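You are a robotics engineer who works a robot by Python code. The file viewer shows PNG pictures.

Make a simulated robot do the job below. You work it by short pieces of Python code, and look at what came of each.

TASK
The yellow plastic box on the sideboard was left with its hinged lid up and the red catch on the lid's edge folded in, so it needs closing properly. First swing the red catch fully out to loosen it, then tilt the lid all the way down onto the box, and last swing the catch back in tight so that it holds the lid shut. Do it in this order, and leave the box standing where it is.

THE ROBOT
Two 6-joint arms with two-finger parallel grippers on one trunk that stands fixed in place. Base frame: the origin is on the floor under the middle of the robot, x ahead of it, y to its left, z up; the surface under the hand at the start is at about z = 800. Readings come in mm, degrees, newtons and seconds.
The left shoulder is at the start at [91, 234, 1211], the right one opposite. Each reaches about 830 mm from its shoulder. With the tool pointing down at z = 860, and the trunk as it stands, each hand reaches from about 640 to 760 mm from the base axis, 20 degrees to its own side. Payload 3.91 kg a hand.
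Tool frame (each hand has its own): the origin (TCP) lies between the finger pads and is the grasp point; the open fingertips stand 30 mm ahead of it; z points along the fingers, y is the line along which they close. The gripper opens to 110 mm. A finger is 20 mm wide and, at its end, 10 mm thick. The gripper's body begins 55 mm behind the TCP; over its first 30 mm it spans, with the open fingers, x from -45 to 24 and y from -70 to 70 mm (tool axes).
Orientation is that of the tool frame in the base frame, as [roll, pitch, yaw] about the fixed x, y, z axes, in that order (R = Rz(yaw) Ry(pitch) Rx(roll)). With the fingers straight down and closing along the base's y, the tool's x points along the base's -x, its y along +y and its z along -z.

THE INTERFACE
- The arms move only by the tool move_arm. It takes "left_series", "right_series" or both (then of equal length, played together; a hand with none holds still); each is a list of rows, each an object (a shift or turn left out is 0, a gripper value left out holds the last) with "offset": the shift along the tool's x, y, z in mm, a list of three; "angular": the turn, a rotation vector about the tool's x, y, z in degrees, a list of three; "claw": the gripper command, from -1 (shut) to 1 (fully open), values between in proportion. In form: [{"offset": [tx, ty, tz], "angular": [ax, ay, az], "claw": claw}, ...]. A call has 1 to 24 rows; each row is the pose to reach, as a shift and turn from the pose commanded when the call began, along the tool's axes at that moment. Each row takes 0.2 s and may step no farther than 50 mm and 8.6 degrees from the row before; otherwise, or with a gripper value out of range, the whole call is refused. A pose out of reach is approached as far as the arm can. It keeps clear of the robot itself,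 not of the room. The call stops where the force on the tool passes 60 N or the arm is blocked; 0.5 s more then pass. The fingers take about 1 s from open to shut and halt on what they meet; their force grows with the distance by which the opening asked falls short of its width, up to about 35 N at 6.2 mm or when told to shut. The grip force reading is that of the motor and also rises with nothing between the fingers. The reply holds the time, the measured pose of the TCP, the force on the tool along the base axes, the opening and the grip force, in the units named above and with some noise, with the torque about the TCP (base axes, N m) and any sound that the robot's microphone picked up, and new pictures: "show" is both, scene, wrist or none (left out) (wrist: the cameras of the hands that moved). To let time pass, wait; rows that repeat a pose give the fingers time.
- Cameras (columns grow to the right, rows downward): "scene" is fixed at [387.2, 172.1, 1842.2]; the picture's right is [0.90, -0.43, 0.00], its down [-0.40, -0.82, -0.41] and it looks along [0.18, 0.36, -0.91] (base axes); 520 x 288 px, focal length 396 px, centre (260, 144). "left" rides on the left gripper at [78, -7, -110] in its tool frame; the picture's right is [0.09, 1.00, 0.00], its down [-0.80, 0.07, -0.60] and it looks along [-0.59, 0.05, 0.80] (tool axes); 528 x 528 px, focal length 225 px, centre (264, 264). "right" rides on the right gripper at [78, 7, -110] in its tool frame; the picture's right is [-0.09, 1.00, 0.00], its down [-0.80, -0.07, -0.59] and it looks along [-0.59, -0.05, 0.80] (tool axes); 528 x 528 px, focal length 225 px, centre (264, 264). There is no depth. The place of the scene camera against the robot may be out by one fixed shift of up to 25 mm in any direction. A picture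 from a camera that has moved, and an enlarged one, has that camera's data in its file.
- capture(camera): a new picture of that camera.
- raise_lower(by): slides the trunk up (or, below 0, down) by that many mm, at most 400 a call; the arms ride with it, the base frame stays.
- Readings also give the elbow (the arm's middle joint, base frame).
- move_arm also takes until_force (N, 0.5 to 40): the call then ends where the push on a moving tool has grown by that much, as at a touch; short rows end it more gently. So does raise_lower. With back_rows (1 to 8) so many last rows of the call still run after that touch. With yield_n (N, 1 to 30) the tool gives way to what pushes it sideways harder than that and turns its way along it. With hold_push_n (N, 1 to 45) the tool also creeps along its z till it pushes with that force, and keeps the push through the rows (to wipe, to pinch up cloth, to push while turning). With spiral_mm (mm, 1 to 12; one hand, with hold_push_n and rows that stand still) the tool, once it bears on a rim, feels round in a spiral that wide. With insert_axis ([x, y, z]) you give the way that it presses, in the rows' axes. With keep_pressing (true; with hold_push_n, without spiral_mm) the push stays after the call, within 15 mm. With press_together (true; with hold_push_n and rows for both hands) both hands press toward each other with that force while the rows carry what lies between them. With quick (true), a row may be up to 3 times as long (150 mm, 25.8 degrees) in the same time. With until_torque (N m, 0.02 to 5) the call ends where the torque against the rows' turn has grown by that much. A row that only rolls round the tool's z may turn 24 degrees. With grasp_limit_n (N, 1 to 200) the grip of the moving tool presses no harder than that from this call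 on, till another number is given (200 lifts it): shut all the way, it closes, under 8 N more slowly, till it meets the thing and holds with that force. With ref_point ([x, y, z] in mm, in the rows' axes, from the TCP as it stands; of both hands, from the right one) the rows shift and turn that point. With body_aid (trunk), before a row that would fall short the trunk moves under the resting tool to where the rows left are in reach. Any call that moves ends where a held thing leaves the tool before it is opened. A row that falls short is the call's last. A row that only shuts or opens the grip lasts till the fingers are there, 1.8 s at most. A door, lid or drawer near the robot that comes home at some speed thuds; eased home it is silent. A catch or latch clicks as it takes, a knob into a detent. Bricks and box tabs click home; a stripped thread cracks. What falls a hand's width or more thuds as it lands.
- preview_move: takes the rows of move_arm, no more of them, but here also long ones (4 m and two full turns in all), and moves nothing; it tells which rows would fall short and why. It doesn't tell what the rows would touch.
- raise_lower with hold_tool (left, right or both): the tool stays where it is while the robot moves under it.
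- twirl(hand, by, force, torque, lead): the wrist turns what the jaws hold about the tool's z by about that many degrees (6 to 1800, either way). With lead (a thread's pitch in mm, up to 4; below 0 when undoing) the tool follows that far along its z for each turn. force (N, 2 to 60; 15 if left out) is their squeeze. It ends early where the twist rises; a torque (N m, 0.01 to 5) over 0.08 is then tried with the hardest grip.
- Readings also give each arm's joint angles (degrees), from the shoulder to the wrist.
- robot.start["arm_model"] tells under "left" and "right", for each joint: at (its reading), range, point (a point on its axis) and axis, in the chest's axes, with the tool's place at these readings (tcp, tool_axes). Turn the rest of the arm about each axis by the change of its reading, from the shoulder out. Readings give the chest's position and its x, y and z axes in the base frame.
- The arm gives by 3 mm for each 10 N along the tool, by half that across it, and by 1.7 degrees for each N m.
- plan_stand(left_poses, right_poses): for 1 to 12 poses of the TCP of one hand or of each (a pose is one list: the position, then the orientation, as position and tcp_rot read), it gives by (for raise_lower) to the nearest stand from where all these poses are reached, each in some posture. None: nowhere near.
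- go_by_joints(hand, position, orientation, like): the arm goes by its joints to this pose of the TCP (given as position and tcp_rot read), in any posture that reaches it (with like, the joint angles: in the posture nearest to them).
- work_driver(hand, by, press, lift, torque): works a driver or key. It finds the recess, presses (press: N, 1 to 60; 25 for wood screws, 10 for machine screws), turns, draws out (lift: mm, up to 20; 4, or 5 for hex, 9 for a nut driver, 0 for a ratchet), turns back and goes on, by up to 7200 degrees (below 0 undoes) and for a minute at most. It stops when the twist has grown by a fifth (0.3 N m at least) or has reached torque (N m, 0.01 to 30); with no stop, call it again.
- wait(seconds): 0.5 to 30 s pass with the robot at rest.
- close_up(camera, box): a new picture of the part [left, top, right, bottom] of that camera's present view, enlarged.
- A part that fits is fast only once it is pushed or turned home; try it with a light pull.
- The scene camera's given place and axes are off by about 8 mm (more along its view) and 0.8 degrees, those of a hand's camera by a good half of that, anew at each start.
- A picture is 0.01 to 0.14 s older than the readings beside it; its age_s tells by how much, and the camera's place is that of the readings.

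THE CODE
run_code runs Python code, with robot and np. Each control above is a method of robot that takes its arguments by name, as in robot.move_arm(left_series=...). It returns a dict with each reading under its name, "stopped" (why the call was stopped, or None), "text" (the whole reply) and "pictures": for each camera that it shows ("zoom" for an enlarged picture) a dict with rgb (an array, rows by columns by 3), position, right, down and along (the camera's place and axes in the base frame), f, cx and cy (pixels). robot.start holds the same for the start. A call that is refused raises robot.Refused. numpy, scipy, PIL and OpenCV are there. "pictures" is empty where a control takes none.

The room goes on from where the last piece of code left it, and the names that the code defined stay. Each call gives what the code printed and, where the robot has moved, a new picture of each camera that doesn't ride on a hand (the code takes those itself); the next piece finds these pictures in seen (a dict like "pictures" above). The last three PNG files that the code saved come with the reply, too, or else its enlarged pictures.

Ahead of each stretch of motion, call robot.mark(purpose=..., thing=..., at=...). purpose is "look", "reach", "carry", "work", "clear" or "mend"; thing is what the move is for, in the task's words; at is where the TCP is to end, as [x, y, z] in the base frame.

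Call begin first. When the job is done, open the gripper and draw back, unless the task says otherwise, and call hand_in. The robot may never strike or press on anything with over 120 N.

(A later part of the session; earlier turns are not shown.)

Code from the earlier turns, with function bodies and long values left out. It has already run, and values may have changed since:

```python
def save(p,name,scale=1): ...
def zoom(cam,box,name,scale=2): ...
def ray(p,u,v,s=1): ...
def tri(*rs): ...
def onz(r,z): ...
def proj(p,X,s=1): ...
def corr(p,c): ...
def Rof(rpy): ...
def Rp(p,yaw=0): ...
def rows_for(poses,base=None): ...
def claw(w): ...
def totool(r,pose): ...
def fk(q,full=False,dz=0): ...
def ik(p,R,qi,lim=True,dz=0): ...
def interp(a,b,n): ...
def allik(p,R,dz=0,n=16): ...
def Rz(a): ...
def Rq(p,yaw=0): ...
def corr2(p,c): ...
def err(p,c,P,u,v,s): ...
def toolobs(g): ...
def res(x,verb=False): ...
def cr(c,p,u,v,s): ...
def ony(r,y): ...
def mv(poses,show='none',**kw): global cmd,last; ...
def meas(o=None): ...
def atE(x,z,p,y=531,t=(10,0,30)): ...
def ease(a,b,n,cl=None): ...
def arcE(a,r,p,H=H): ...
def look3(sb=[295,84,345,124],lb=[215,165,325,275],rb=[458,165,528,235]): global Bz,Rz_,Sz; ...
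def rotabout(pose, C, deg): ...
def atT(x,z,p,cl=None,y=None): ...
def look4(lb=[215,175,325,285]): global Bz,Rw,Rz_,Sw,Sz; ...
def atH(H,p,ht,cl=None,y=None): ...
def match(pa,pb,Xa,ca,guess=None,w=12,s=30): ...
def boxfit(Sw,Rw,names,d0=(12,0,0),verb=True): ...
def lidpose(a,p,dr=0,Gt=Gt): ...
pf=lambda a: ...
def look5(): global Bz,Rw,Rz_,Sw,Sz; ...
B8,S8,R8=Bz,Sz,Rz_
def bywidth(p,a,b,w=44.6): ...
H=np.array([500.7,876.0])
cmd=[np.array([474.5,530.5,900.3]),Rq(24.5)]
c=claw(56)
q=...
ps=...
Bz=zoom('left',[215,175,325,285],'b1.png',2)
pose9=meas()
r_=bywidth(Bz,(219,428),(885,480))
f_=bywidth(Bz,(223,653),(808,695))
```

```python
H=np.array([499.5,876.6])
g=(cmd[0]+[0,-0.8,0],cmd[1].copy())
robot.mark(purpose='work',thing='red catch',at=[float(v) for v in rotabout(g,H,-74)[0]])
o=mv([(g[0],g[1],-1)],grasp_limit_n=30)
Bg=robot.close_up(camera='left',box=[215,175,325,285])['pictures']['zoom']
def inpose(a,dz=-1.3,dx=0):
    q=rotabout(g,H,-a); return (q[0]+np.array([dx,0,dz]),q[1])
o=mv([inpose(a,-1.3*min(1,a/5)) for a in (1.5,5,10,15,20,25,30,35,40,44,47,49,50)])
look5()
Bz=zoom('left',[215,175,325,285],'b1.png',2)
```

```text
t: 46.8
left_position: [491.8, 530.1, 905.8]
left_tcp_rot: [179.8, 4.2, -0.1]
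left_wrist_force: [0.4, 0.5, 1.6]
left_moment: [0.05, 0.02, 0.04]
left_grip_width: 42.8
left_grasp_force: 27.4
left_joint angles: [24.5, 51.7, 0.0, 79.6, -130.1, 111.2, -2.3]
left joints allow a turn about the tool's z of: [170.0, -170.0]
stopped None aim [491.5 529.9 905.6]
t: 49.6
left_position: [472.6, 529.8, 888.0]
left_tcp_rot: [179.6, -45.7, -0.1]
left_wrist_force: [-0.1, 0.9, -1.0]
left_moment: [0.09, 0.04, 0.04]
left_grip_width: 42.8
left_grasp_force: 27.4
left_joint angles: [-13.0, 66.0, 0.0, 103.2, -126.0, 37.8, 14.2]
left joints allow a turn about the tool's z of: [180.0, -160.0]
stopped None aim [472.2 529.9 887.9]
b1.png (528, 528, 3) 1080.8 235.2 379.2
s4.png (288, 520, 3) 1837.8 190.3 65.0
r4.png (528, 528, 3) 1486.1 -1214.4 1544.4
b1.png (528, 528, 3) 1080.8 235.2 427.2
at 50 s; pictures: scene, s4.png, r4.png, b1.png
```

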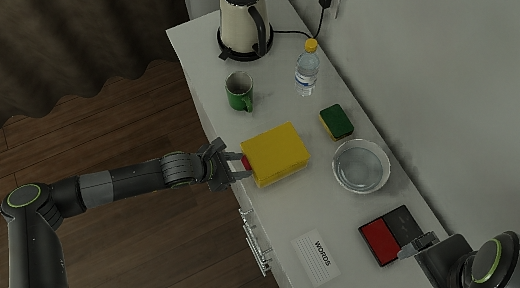

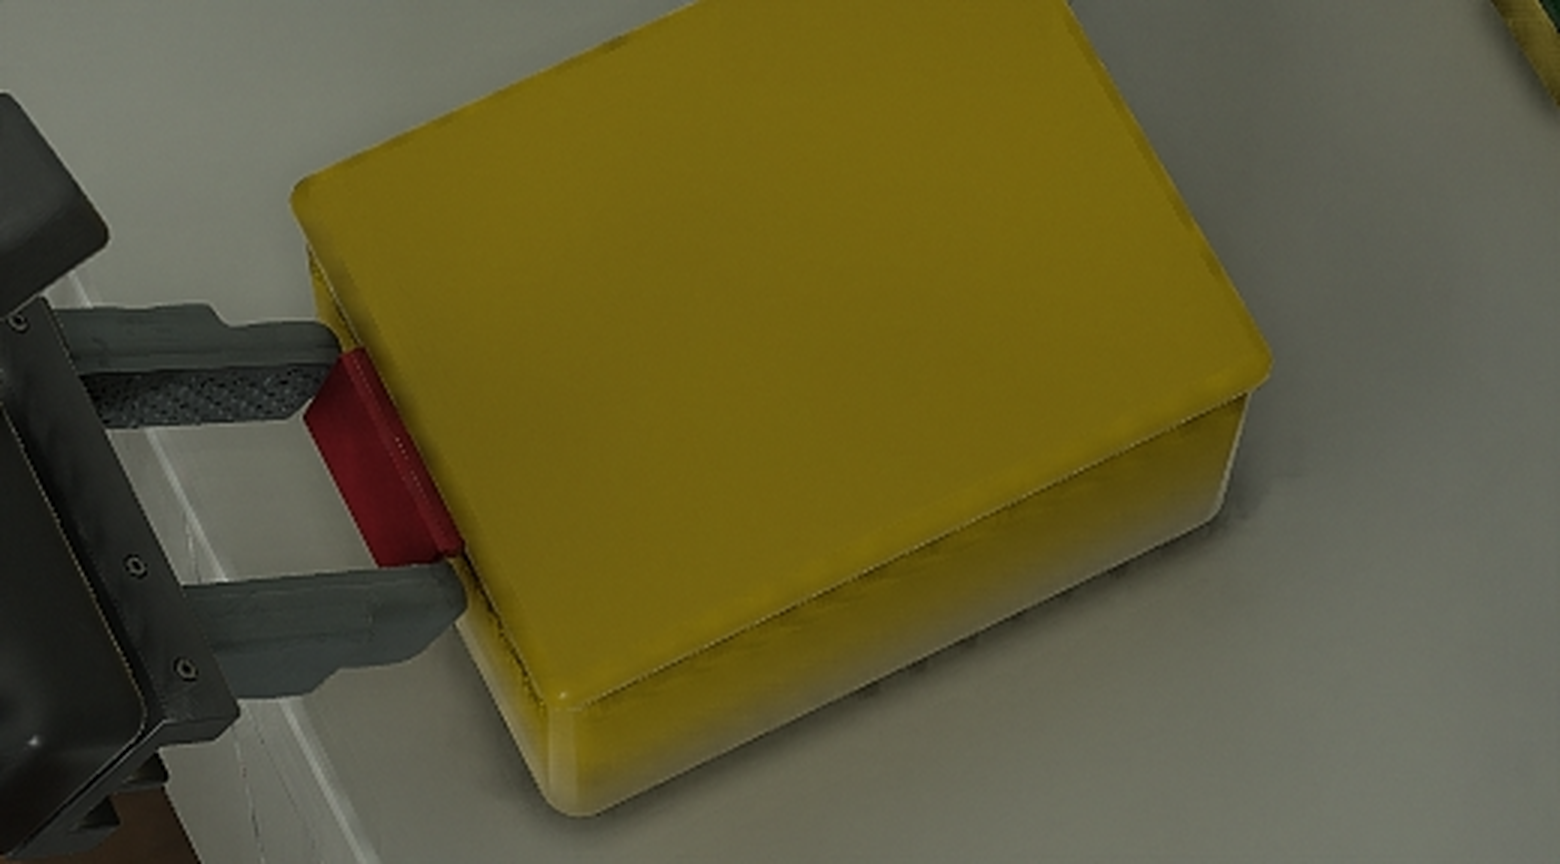

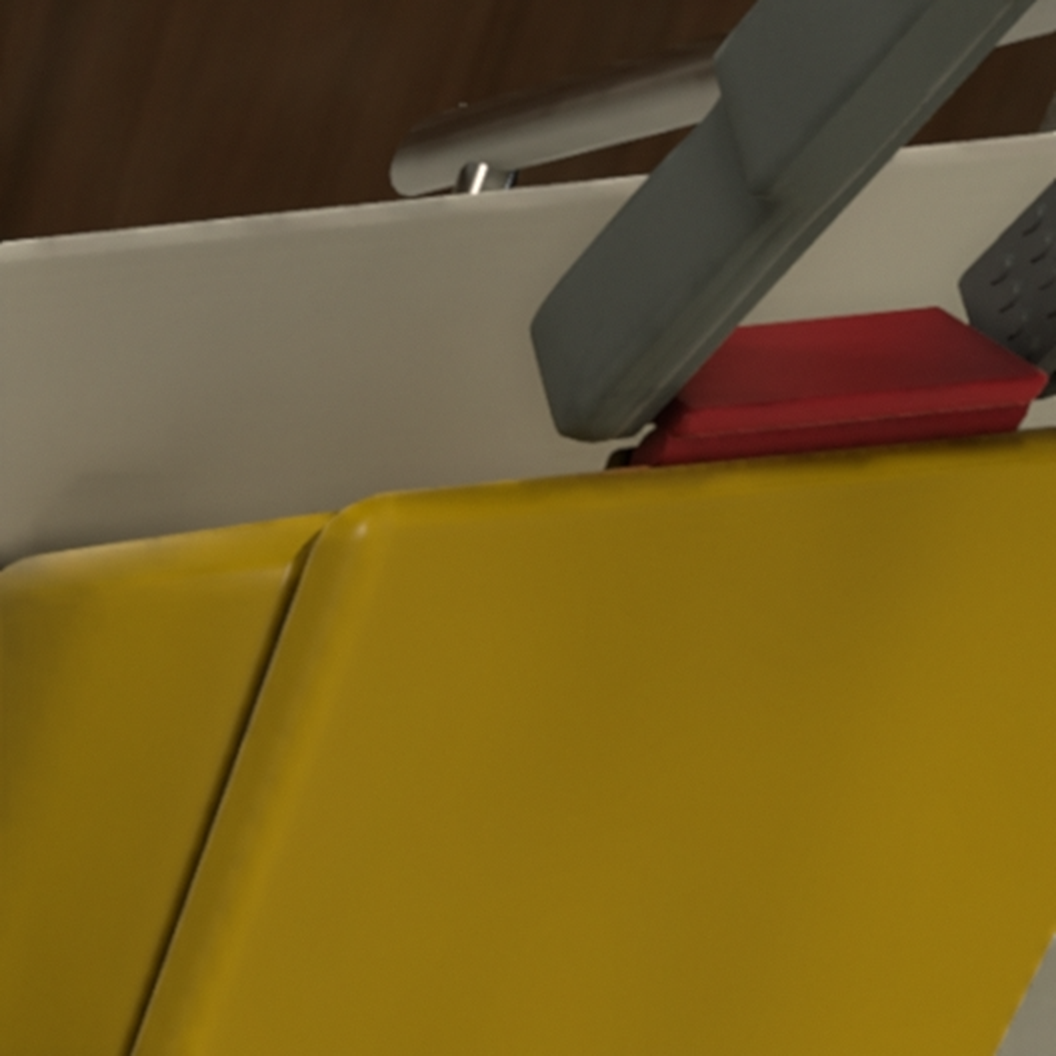

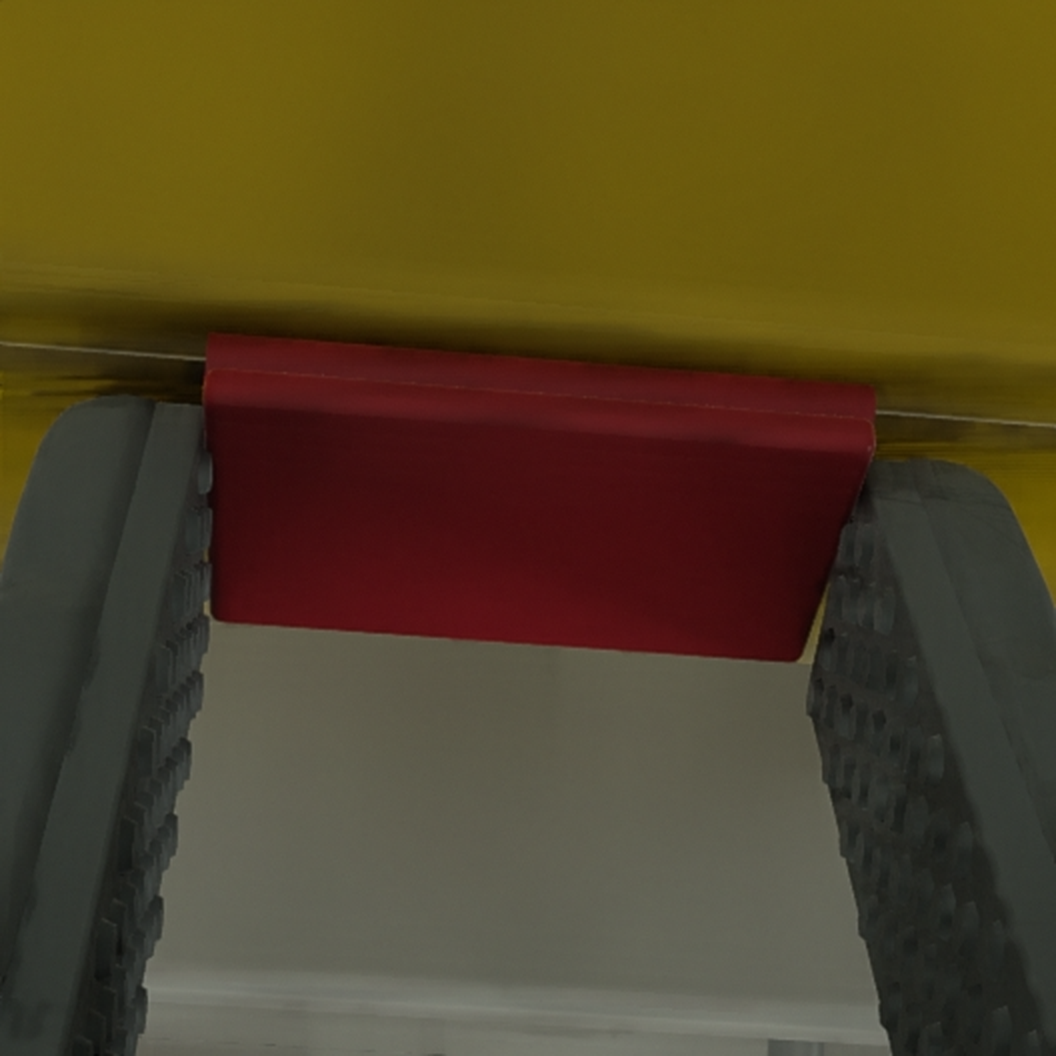

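```python
pose10=meas(); B10,S10,R10=Bz,Sz,Rz_
def catchstate(p,rl,rr,fl,fr,pose):
    r_=bywidth(p,rl,rr)[0]; f_=bywidth(p,fl,fr)[0]; d=f_-r_
    a=np.degrees(np.arctan2(d[2],d[0]))%360
    print('root',r_,'free',f_,'dir',round(a,1),'len',np.linalg.norm(d).round(1),'tool',(pose[1].T@(r_-pose[0])).round(1),(pose[1].T@(f_-pose[0])).round(1))
catchstate(Bz,(203,393),(877,443),(211,620),(803,662),pose10)
print('glint',tri(cr('S',Sz,563,694,3),cr('R',Rz_,358,529,2)))
save(Bg,'b0.png',2)
Z=zoom('left',[180,170,360,290],'b1.png',2)
```

```text
root [497.1 532.3 882.2] free [487.7 532.2 860.5] dir 246.6 len 23.6 tool [13.  -2.7 21.6] [-9.1 -2.6 30. ]
glint (array([505.2, 471. , 877.8]), [0.5, 0.5])
b1.png (528, 528, 3) 660.5 246.4 363.7
at 50 s; pictures: b0.png, b1.png
```

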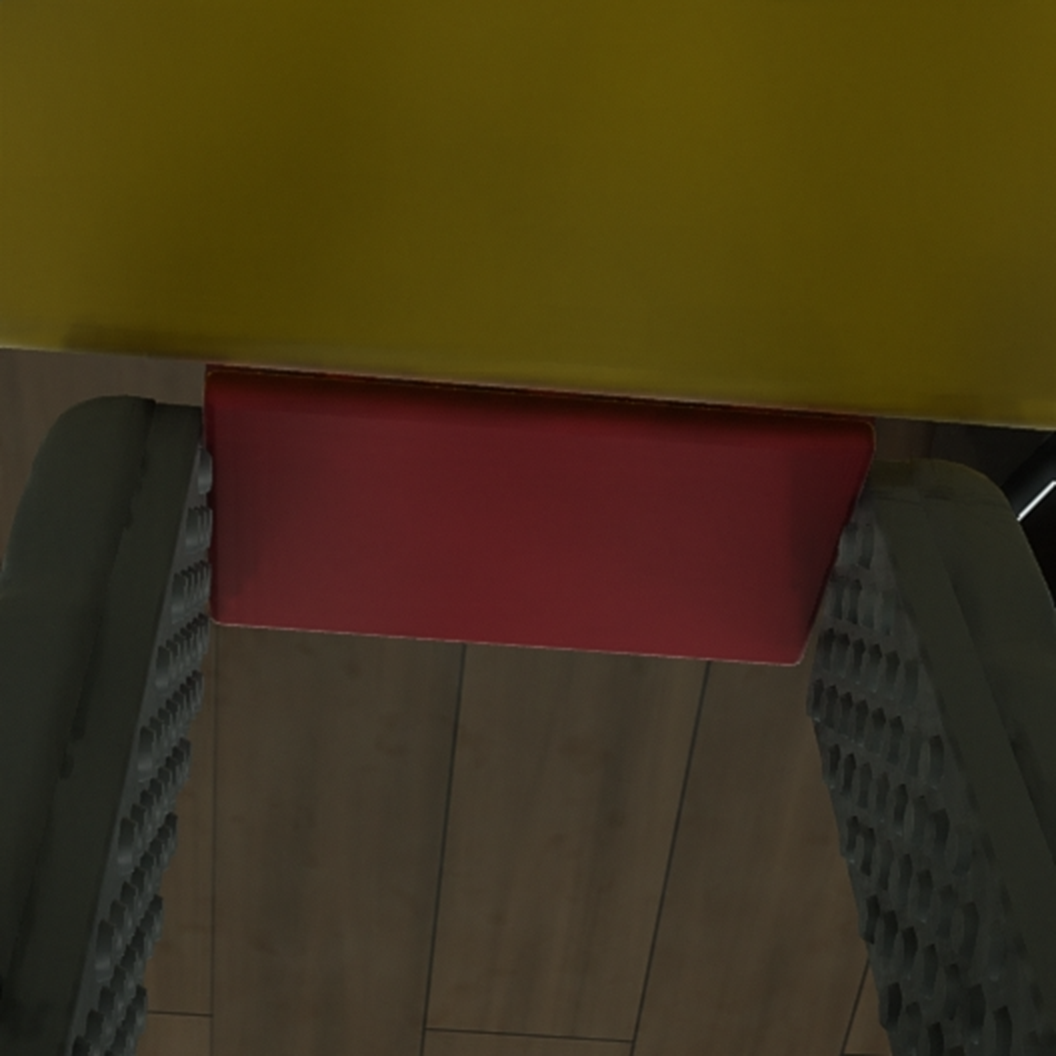

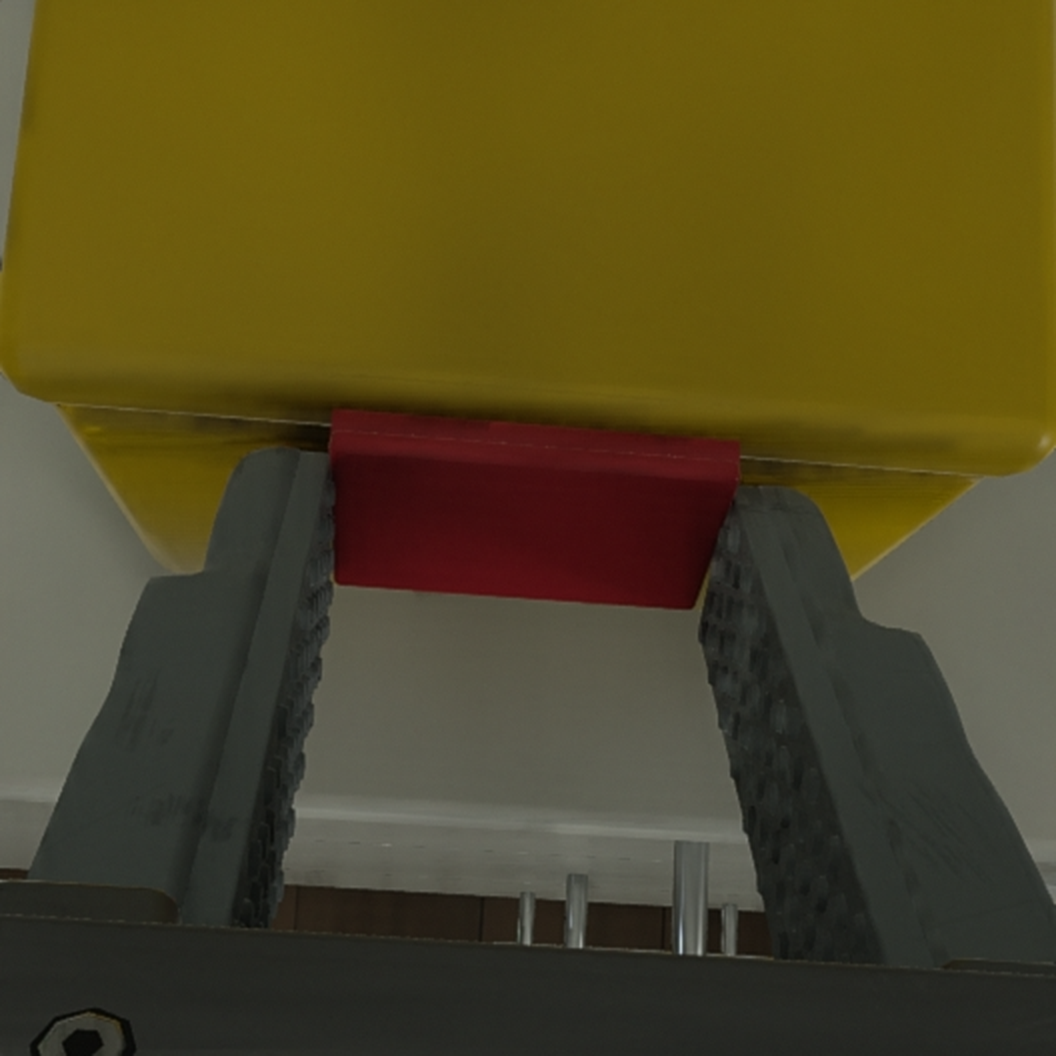

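```python
g=(cmd[0].copy(),cmd[1].copy()); H=(g[0]+g[1]@np.array([13.2,0,27.6]))[[0,2]]; print(H)
o=mv([inpose(0.7,-1.2),inpose(2.5,-2.4),inpose(4.5,-3),inpose(6,-3)])
fz=o['left_wrist_force'][2]; dz=-3+float(np.clip((fz-5)/4,-1.5,1.5)); print(dz)
o=mv([inpose(a,dz) for a in (7.5,10,13,16,18.5,20.5,22,23.2,24)])
look5()
Bz=zoom('left',[215,165,325,275],'b1.png',2)
```

```text
[501.1851468  878.17531625]
t: 50.7
left_position: [471.7, 529.5, 884.8]
left_tcp_rot: [179.7, -52.4, 0.2]
left_wrist_force: [-0.4, -0.3, 4.8]
left_moment: [0.0, -0.17, 0.01]
left_grip_width: 42.8
left_grasp_force: 28.0
left_joint angles: [-15.6, 63.8, 0.0, 102.8, -130.9, 29.0, 15.9]
left joints allow a turn about the tool's z of: [180.0, -150.0]
stopped None aim [471.3 529.9 881.8]
-3.05
t: 52.9
left_position: [470.9, 530.1, 874.2]
left_tcp_rot: [-180.0, -70.4, -0.3]
left_wrist_force: [-0.9, -0.6, 9.1]
left_moment: [0.02, -0.11, 0.06]
left_grip_width: 42.8
left_grasp_force: 27.9
left_joint angles: [-18.4, 55.6, 0.0, 97.6, -138.8, 6.1, 13.6]
left joints allow a turn about the tool's z of: [190.0, -160.0]
heard: click
stopped None aim [470.7 529.9 872.2]
b1.png (528, 528, 3) 1080.8 235.2 379.2
s4.png (288, 520, 3) 1837.8 190.3 65.0
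r4.png (528, 528, 3) 1486.1 -1214.4 1544.4
b1.png (528, 528, 3) 1080.8 235.2 475.2
at 53 s; pictures: scene, s4.png, r4.png, b1.png
```

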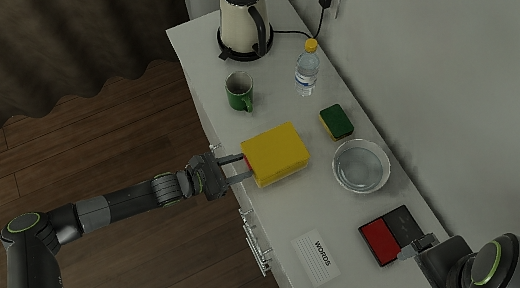

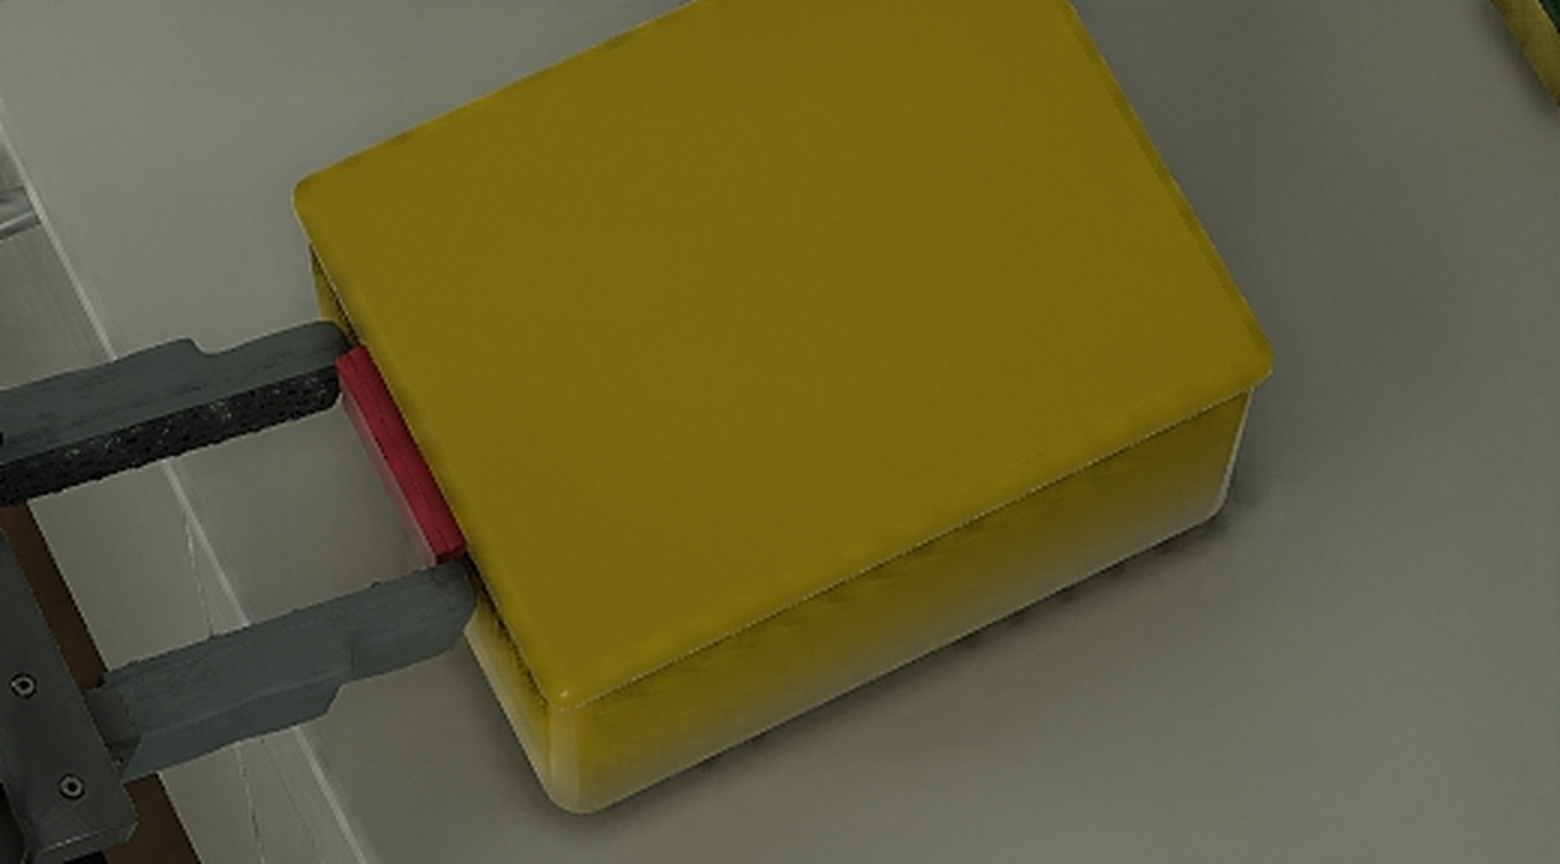

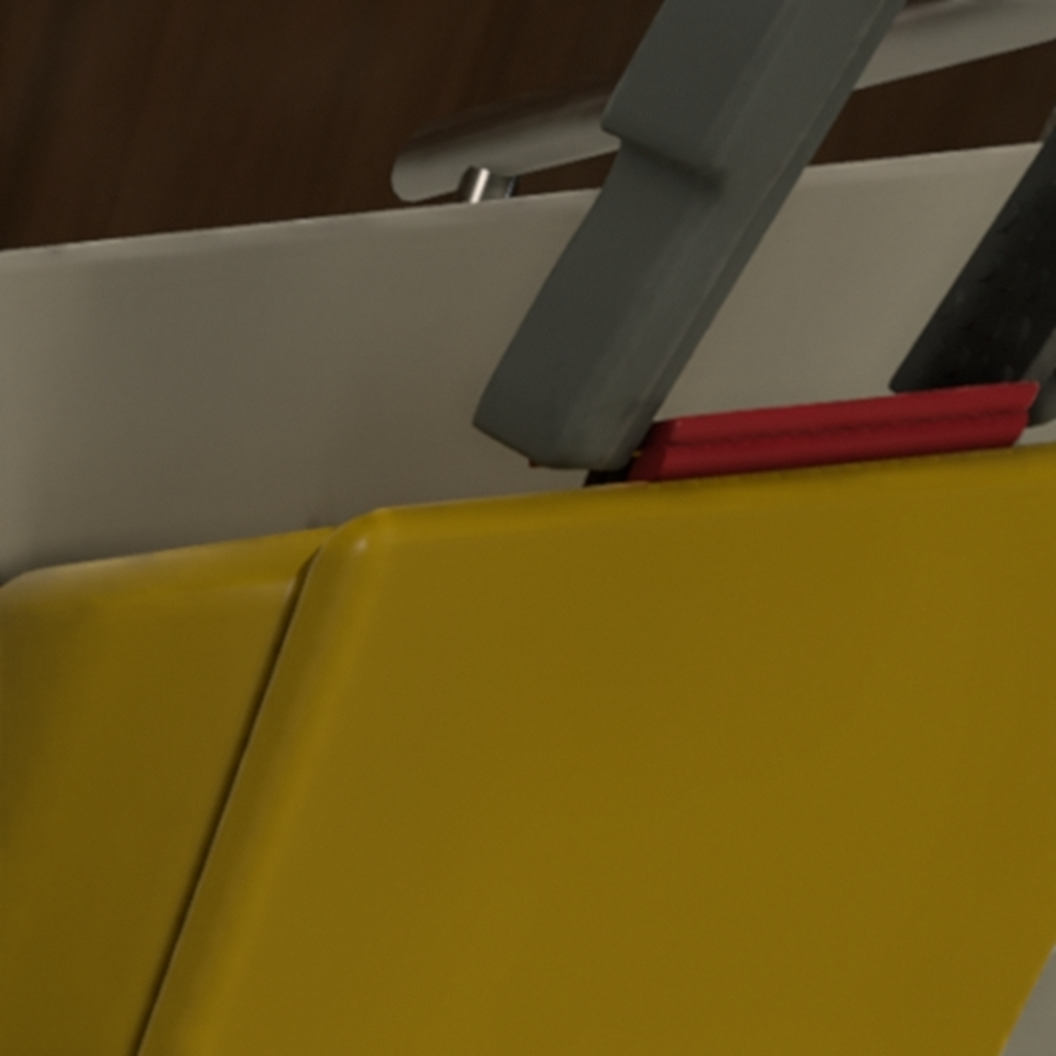

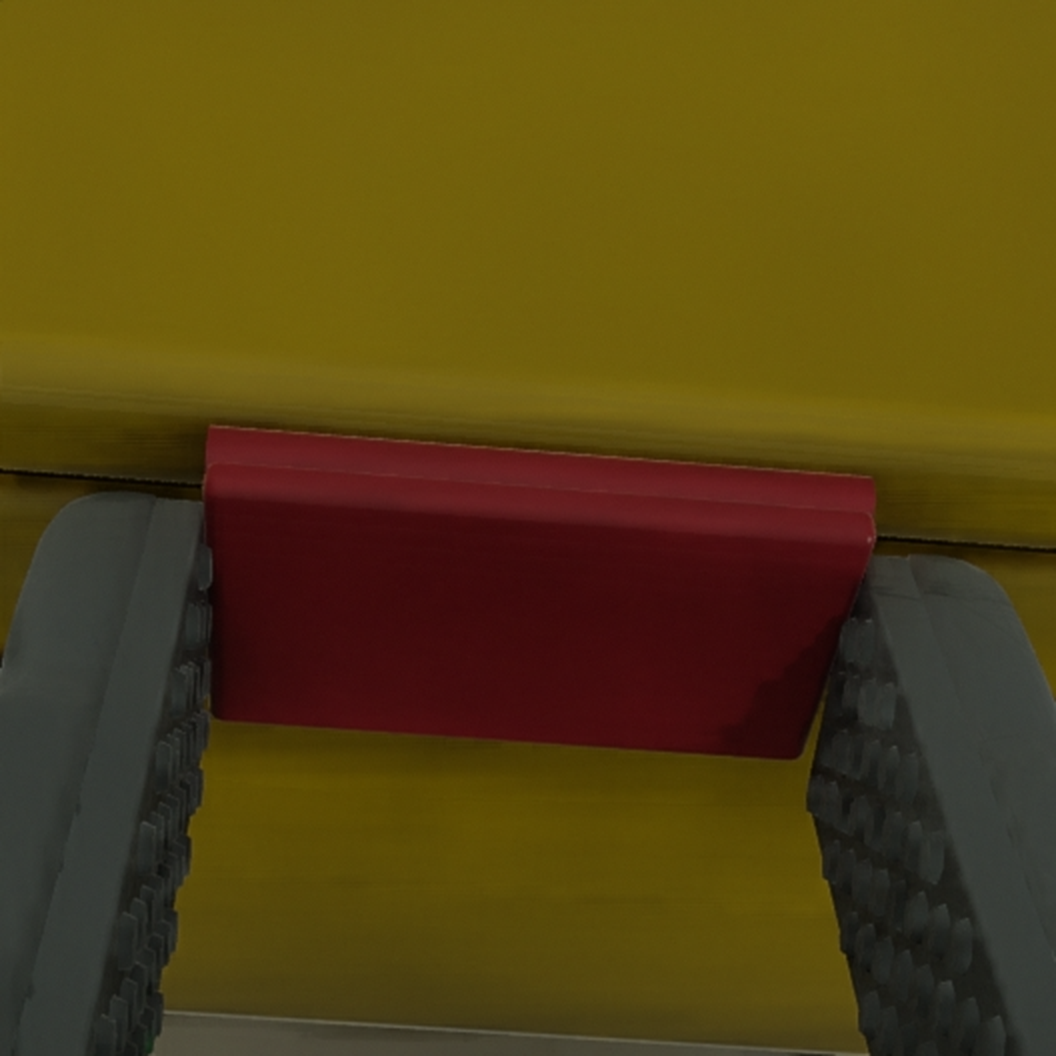

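```python
catchstate(Bz,(203,487),(877,537),(211,718),(802,760),meas())
g=(cmd[0].copy(),cmd[1].copy())
end=(np.array([425,529.9,925.]),Rq(42))
ps=[(g[0]+[0,0,1.5],g[1],claw(70))]+[(g[0]+[0,0,1.6],g[1],claw(70))]
back=ease((g[0]+[-6,0,2.5],Rq(20.5)),end,7,1)
print(robot.preview_move(left_series=rows_for(ps+back))['text'])
q=np.array(last['left_joint angles'])
for a in back:
    q,e=ik(a[0],a[1],q); print(a[0].round(),q.round(),round(e,1))
```

```text
root [496.3 532.2 881.5] free [496.7 532.1 857.5] dir 271.0 len 24.0 tool [15.4 -2.2 21.5] [-7.1 -2.1 29.9]
every row is in reach
[461. 530. 880.] [ -20.   59.    0.  100. -146.    9.   24.] 0.0
[455. 530. 887.] [ -22.   62.    0.  103. -147.   12.   28.] 0.0
[448. 530. 895.] [ -23.   66.    0.  105. -146.   15.   32.] 0.0
[441. 530. 904.] [ -25.   71.    0.  107. -144.   18.   36.] 0.0
[435. 530. 913.] [ -27.   76.    0.  109. -142.   20.   39.] 0.0
[429. 530. 920.] [ -29.   81.    0.  111. -140.   21.   42.] 0.0
[425. 530. 925.] [ -30.   85.    0.  111. -139.   21.   44.] 0.0
at 53 s; pictures: scene
```

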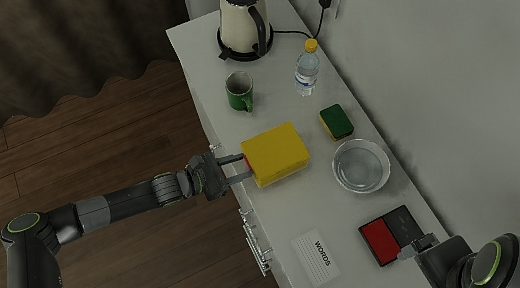

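```python
end=(np.array([415,529.9,965.]),Rq(66))
ps=[(g[0]+[0,0,1.2],g[1],claw(62))]
back=ease((g[0]+[-3,0,1.5],Rq(20)),end,9,1)
q=np.array(last['left_joint angles']); ok=True
for a in back:
    q,e=ik(a[0],a[1],q); ok&=e<1
pv=robot.preview_move(left_series=rows_for(ps+back))['text']; print(pv,q.round(),ok)
if ok and pv.startswith('every'):
    robot.mark(purpose='clear',thing='red catch',at=[float(v) for v in end[0]])
    o=mv(ps+back)
    Bz=zoom('left',[180,70,360,250],'b1.png',2)
    Sw=zoom('scene',[232,80,352,195],'s4.png',3); Rw=zoom('right',[408,50,528,230],'r4.png',2)
    boxfit(Sw,Rw,['bfr','bbr'],d0=(0,0,0))
```

```text
every row is in reach [-24. 100.   0. 110. -97.  41.  21.] True
t: 55.4
left_position: [417.5, 529.0, 963.9]
left_tcp_rot: [179.8, -23.9, 0.2]
left_wrist_force: [-0.3, -1.1, -0.7]
left_moment: [-0.04, -0.05, -0.05]
left_grip_width: 110.1
left_grasp_force: 0.0
left_joint angles: [-24.9, 100.9, 0.0, 110.9, -98.0, 40.5, 23.0]
left joints allow a turn about the tool's z of: [190.0, -150.0]
stopped None aim [415.  529.9 965. ]
b1.png (528, 528, 3) 660.5 246.4 569.1
s4.png (288, 520, 3) 990.8 179.9 160.3
r4.png (528, 528, 3) 660.5 -246.4 627.7
[('bfr', 'S', 0.98), ('bfr', 'R', 0.99), ('bbr', 'S', 0.86), ('bbr', 'R', 0.96)]
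shift of rear bottom edge, turn [-0.28  0.43  0.12  0.51 -0.26  0.14] rms 0.37
at 55 s; pictures: scene, b1.png, s4.png, r4.png
```

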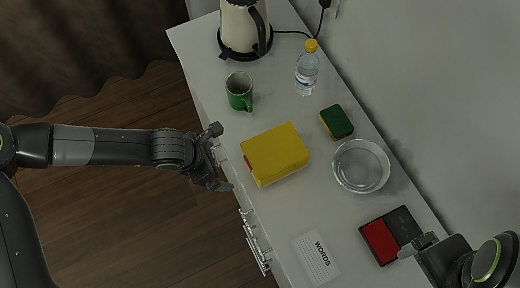

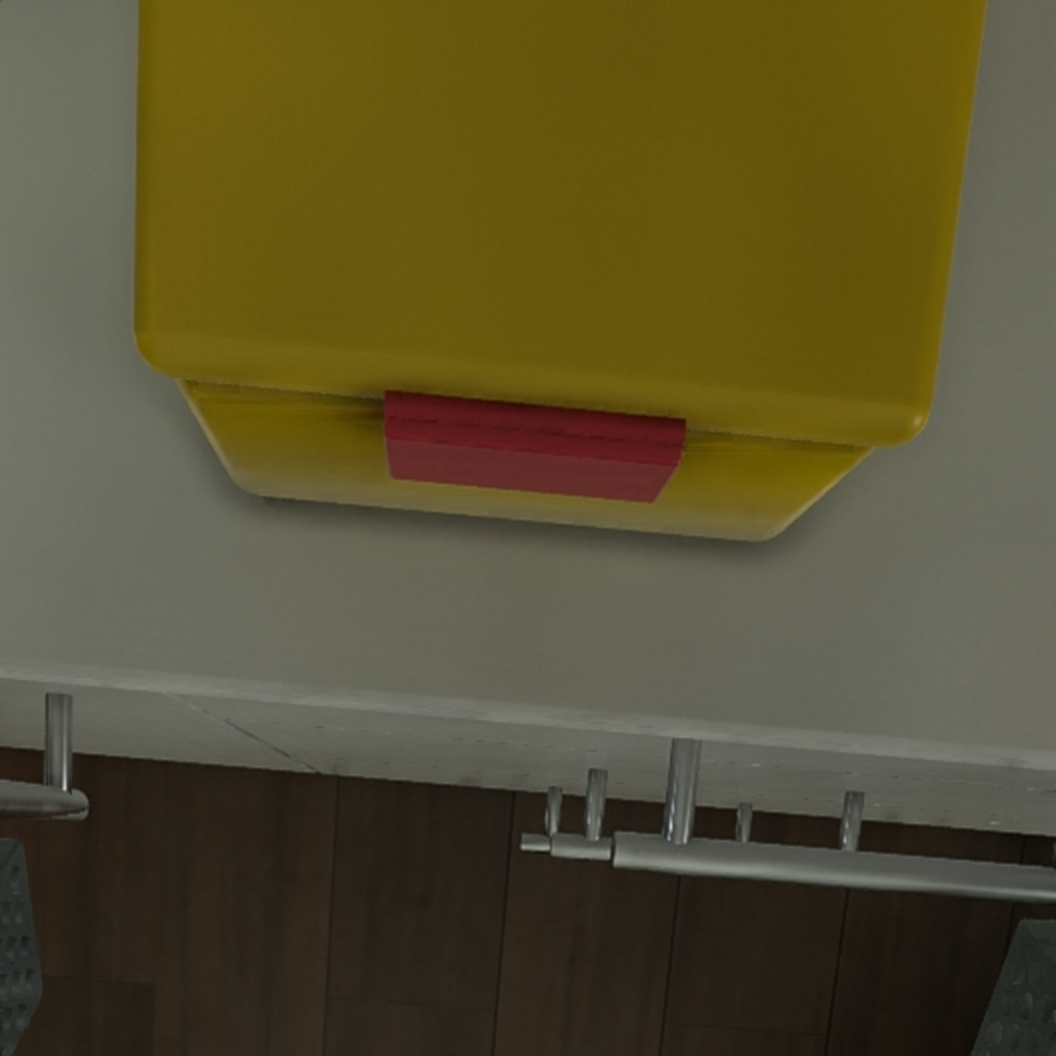

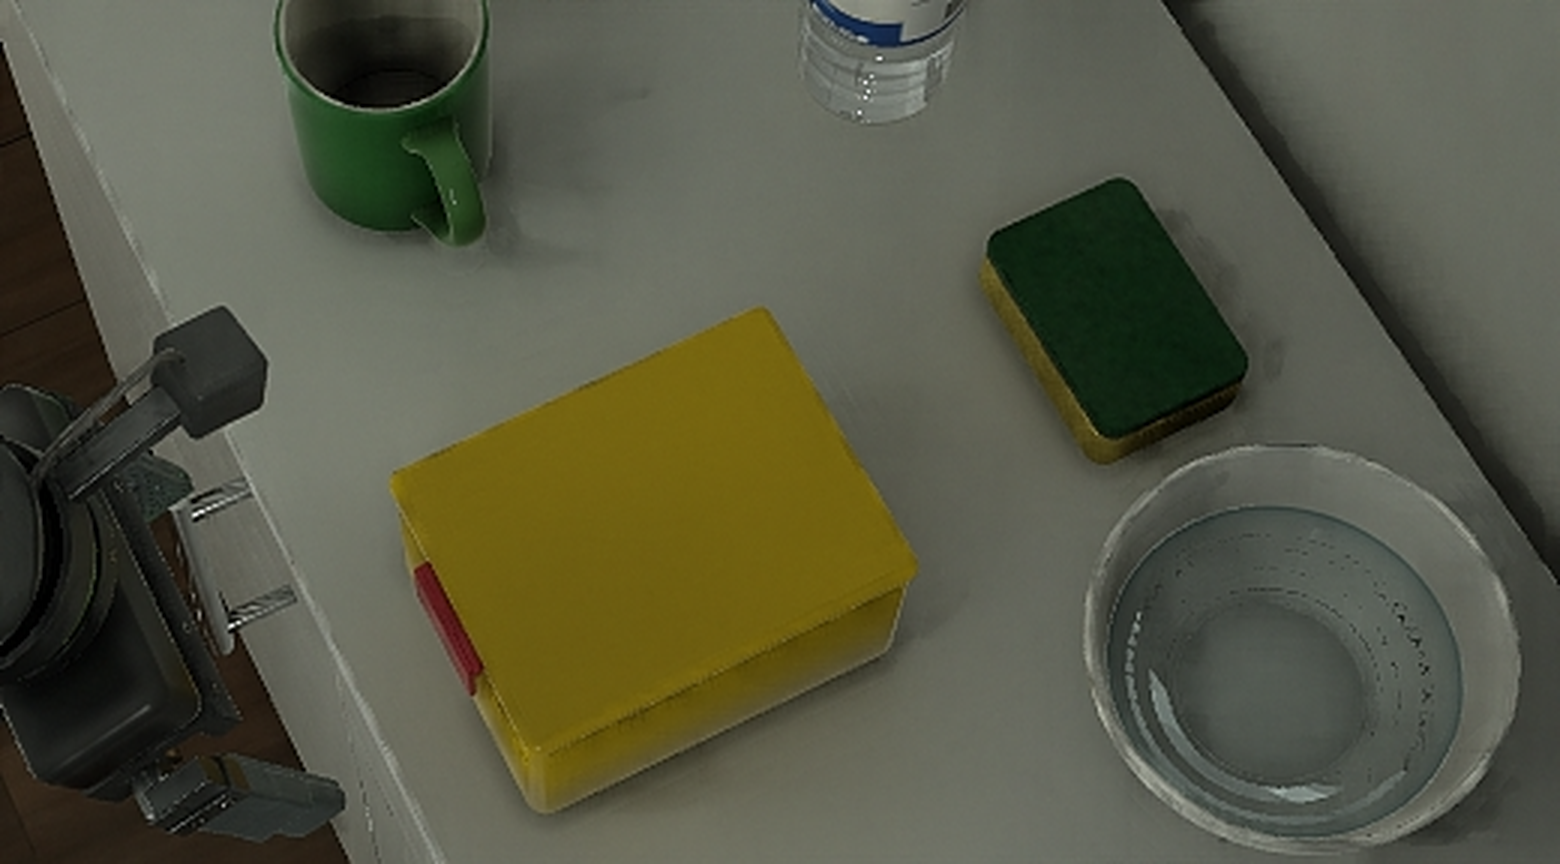

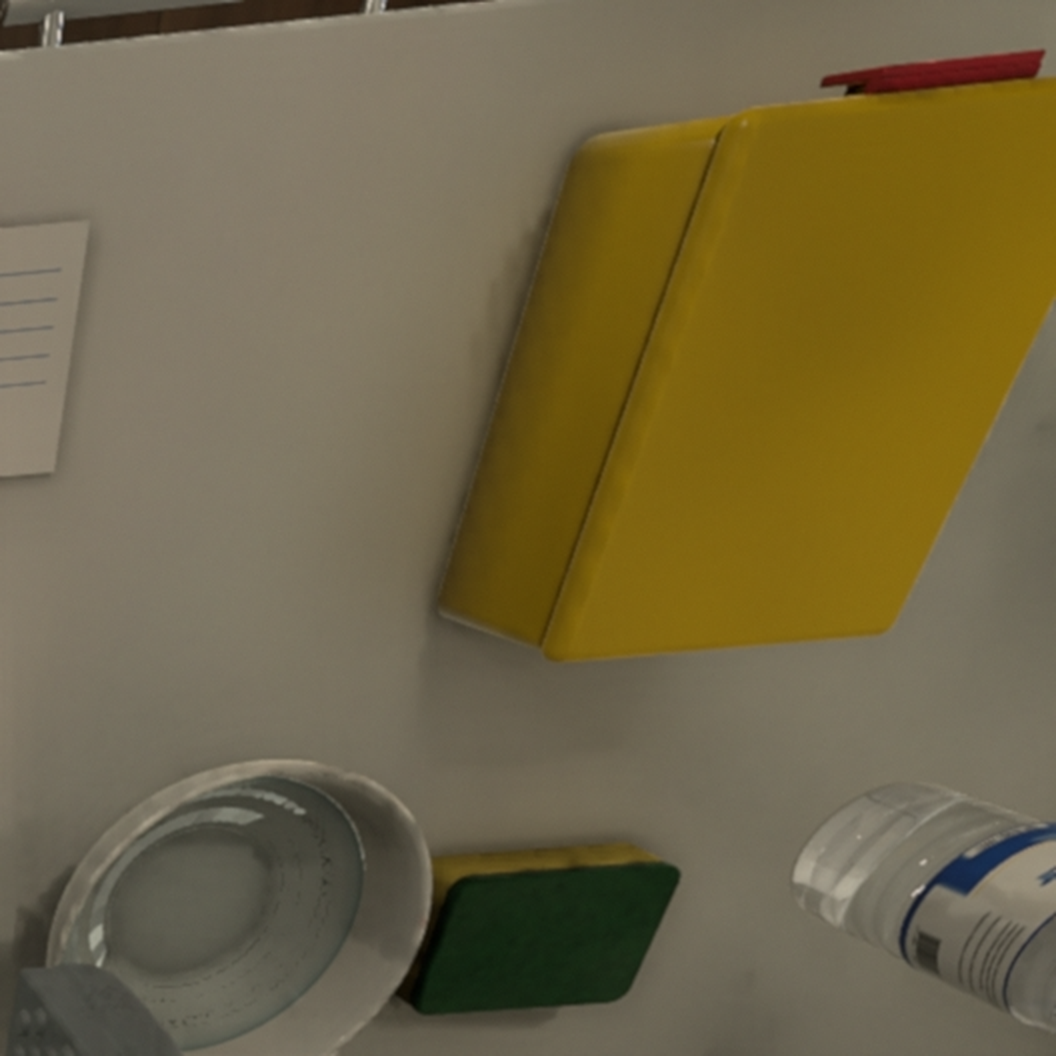

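```python
catchstate(Bz,(383,437),(682,466),(391,478),(655,503),meas())
Z=zoom('right',[488,50,528,90],'r4.png',2)
```

```text
root [499.3 533.4 879.8] free [500.4 533.3 852.8] dir 272.3 len 27.0 tool [ 40.7  -4.5 110. ] [ 30.8  -4.5 135.2]
r4.png (528, 528, 3) 2972.1 -2956.8 2824.8
at 55 s; pictures: r4.png
```

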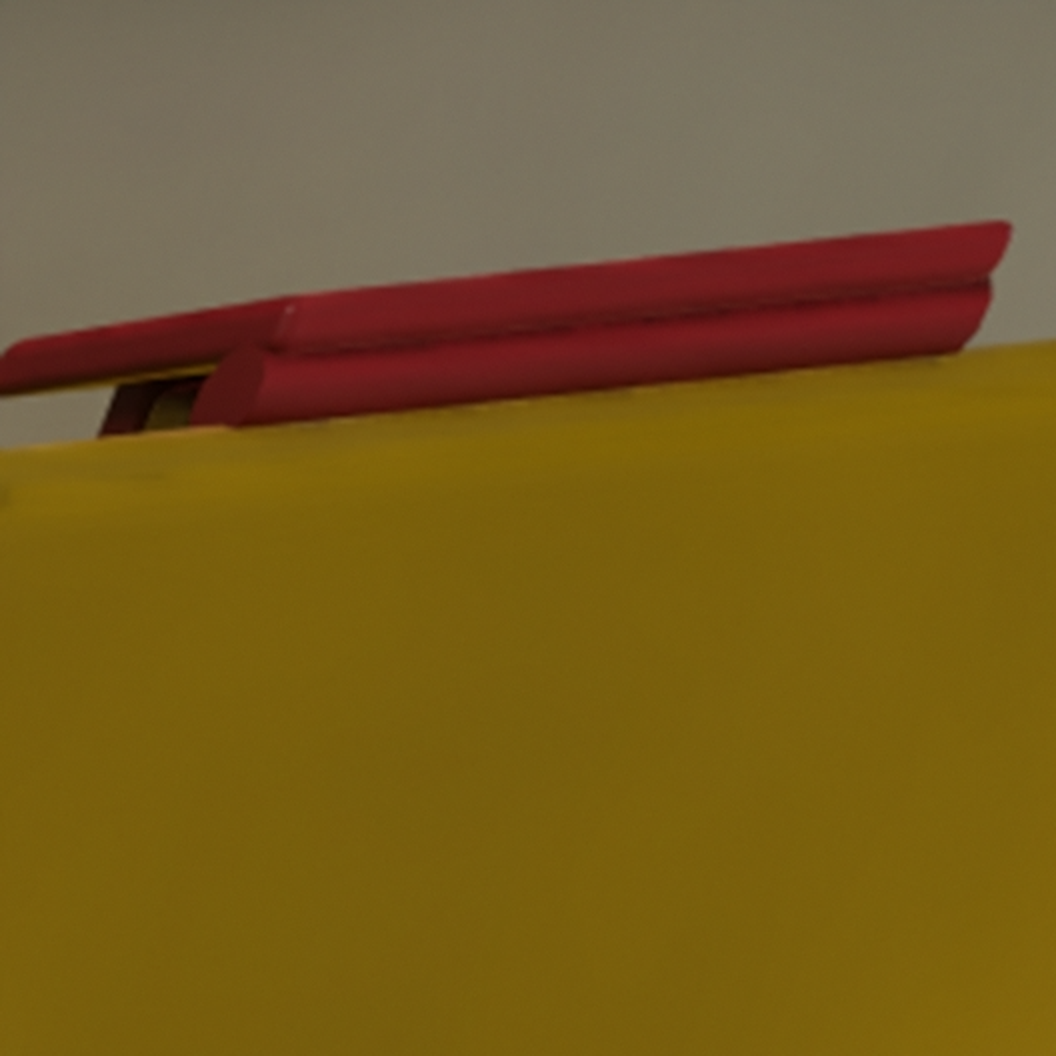

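Request:
hand_in()

```text
Handed in.
```

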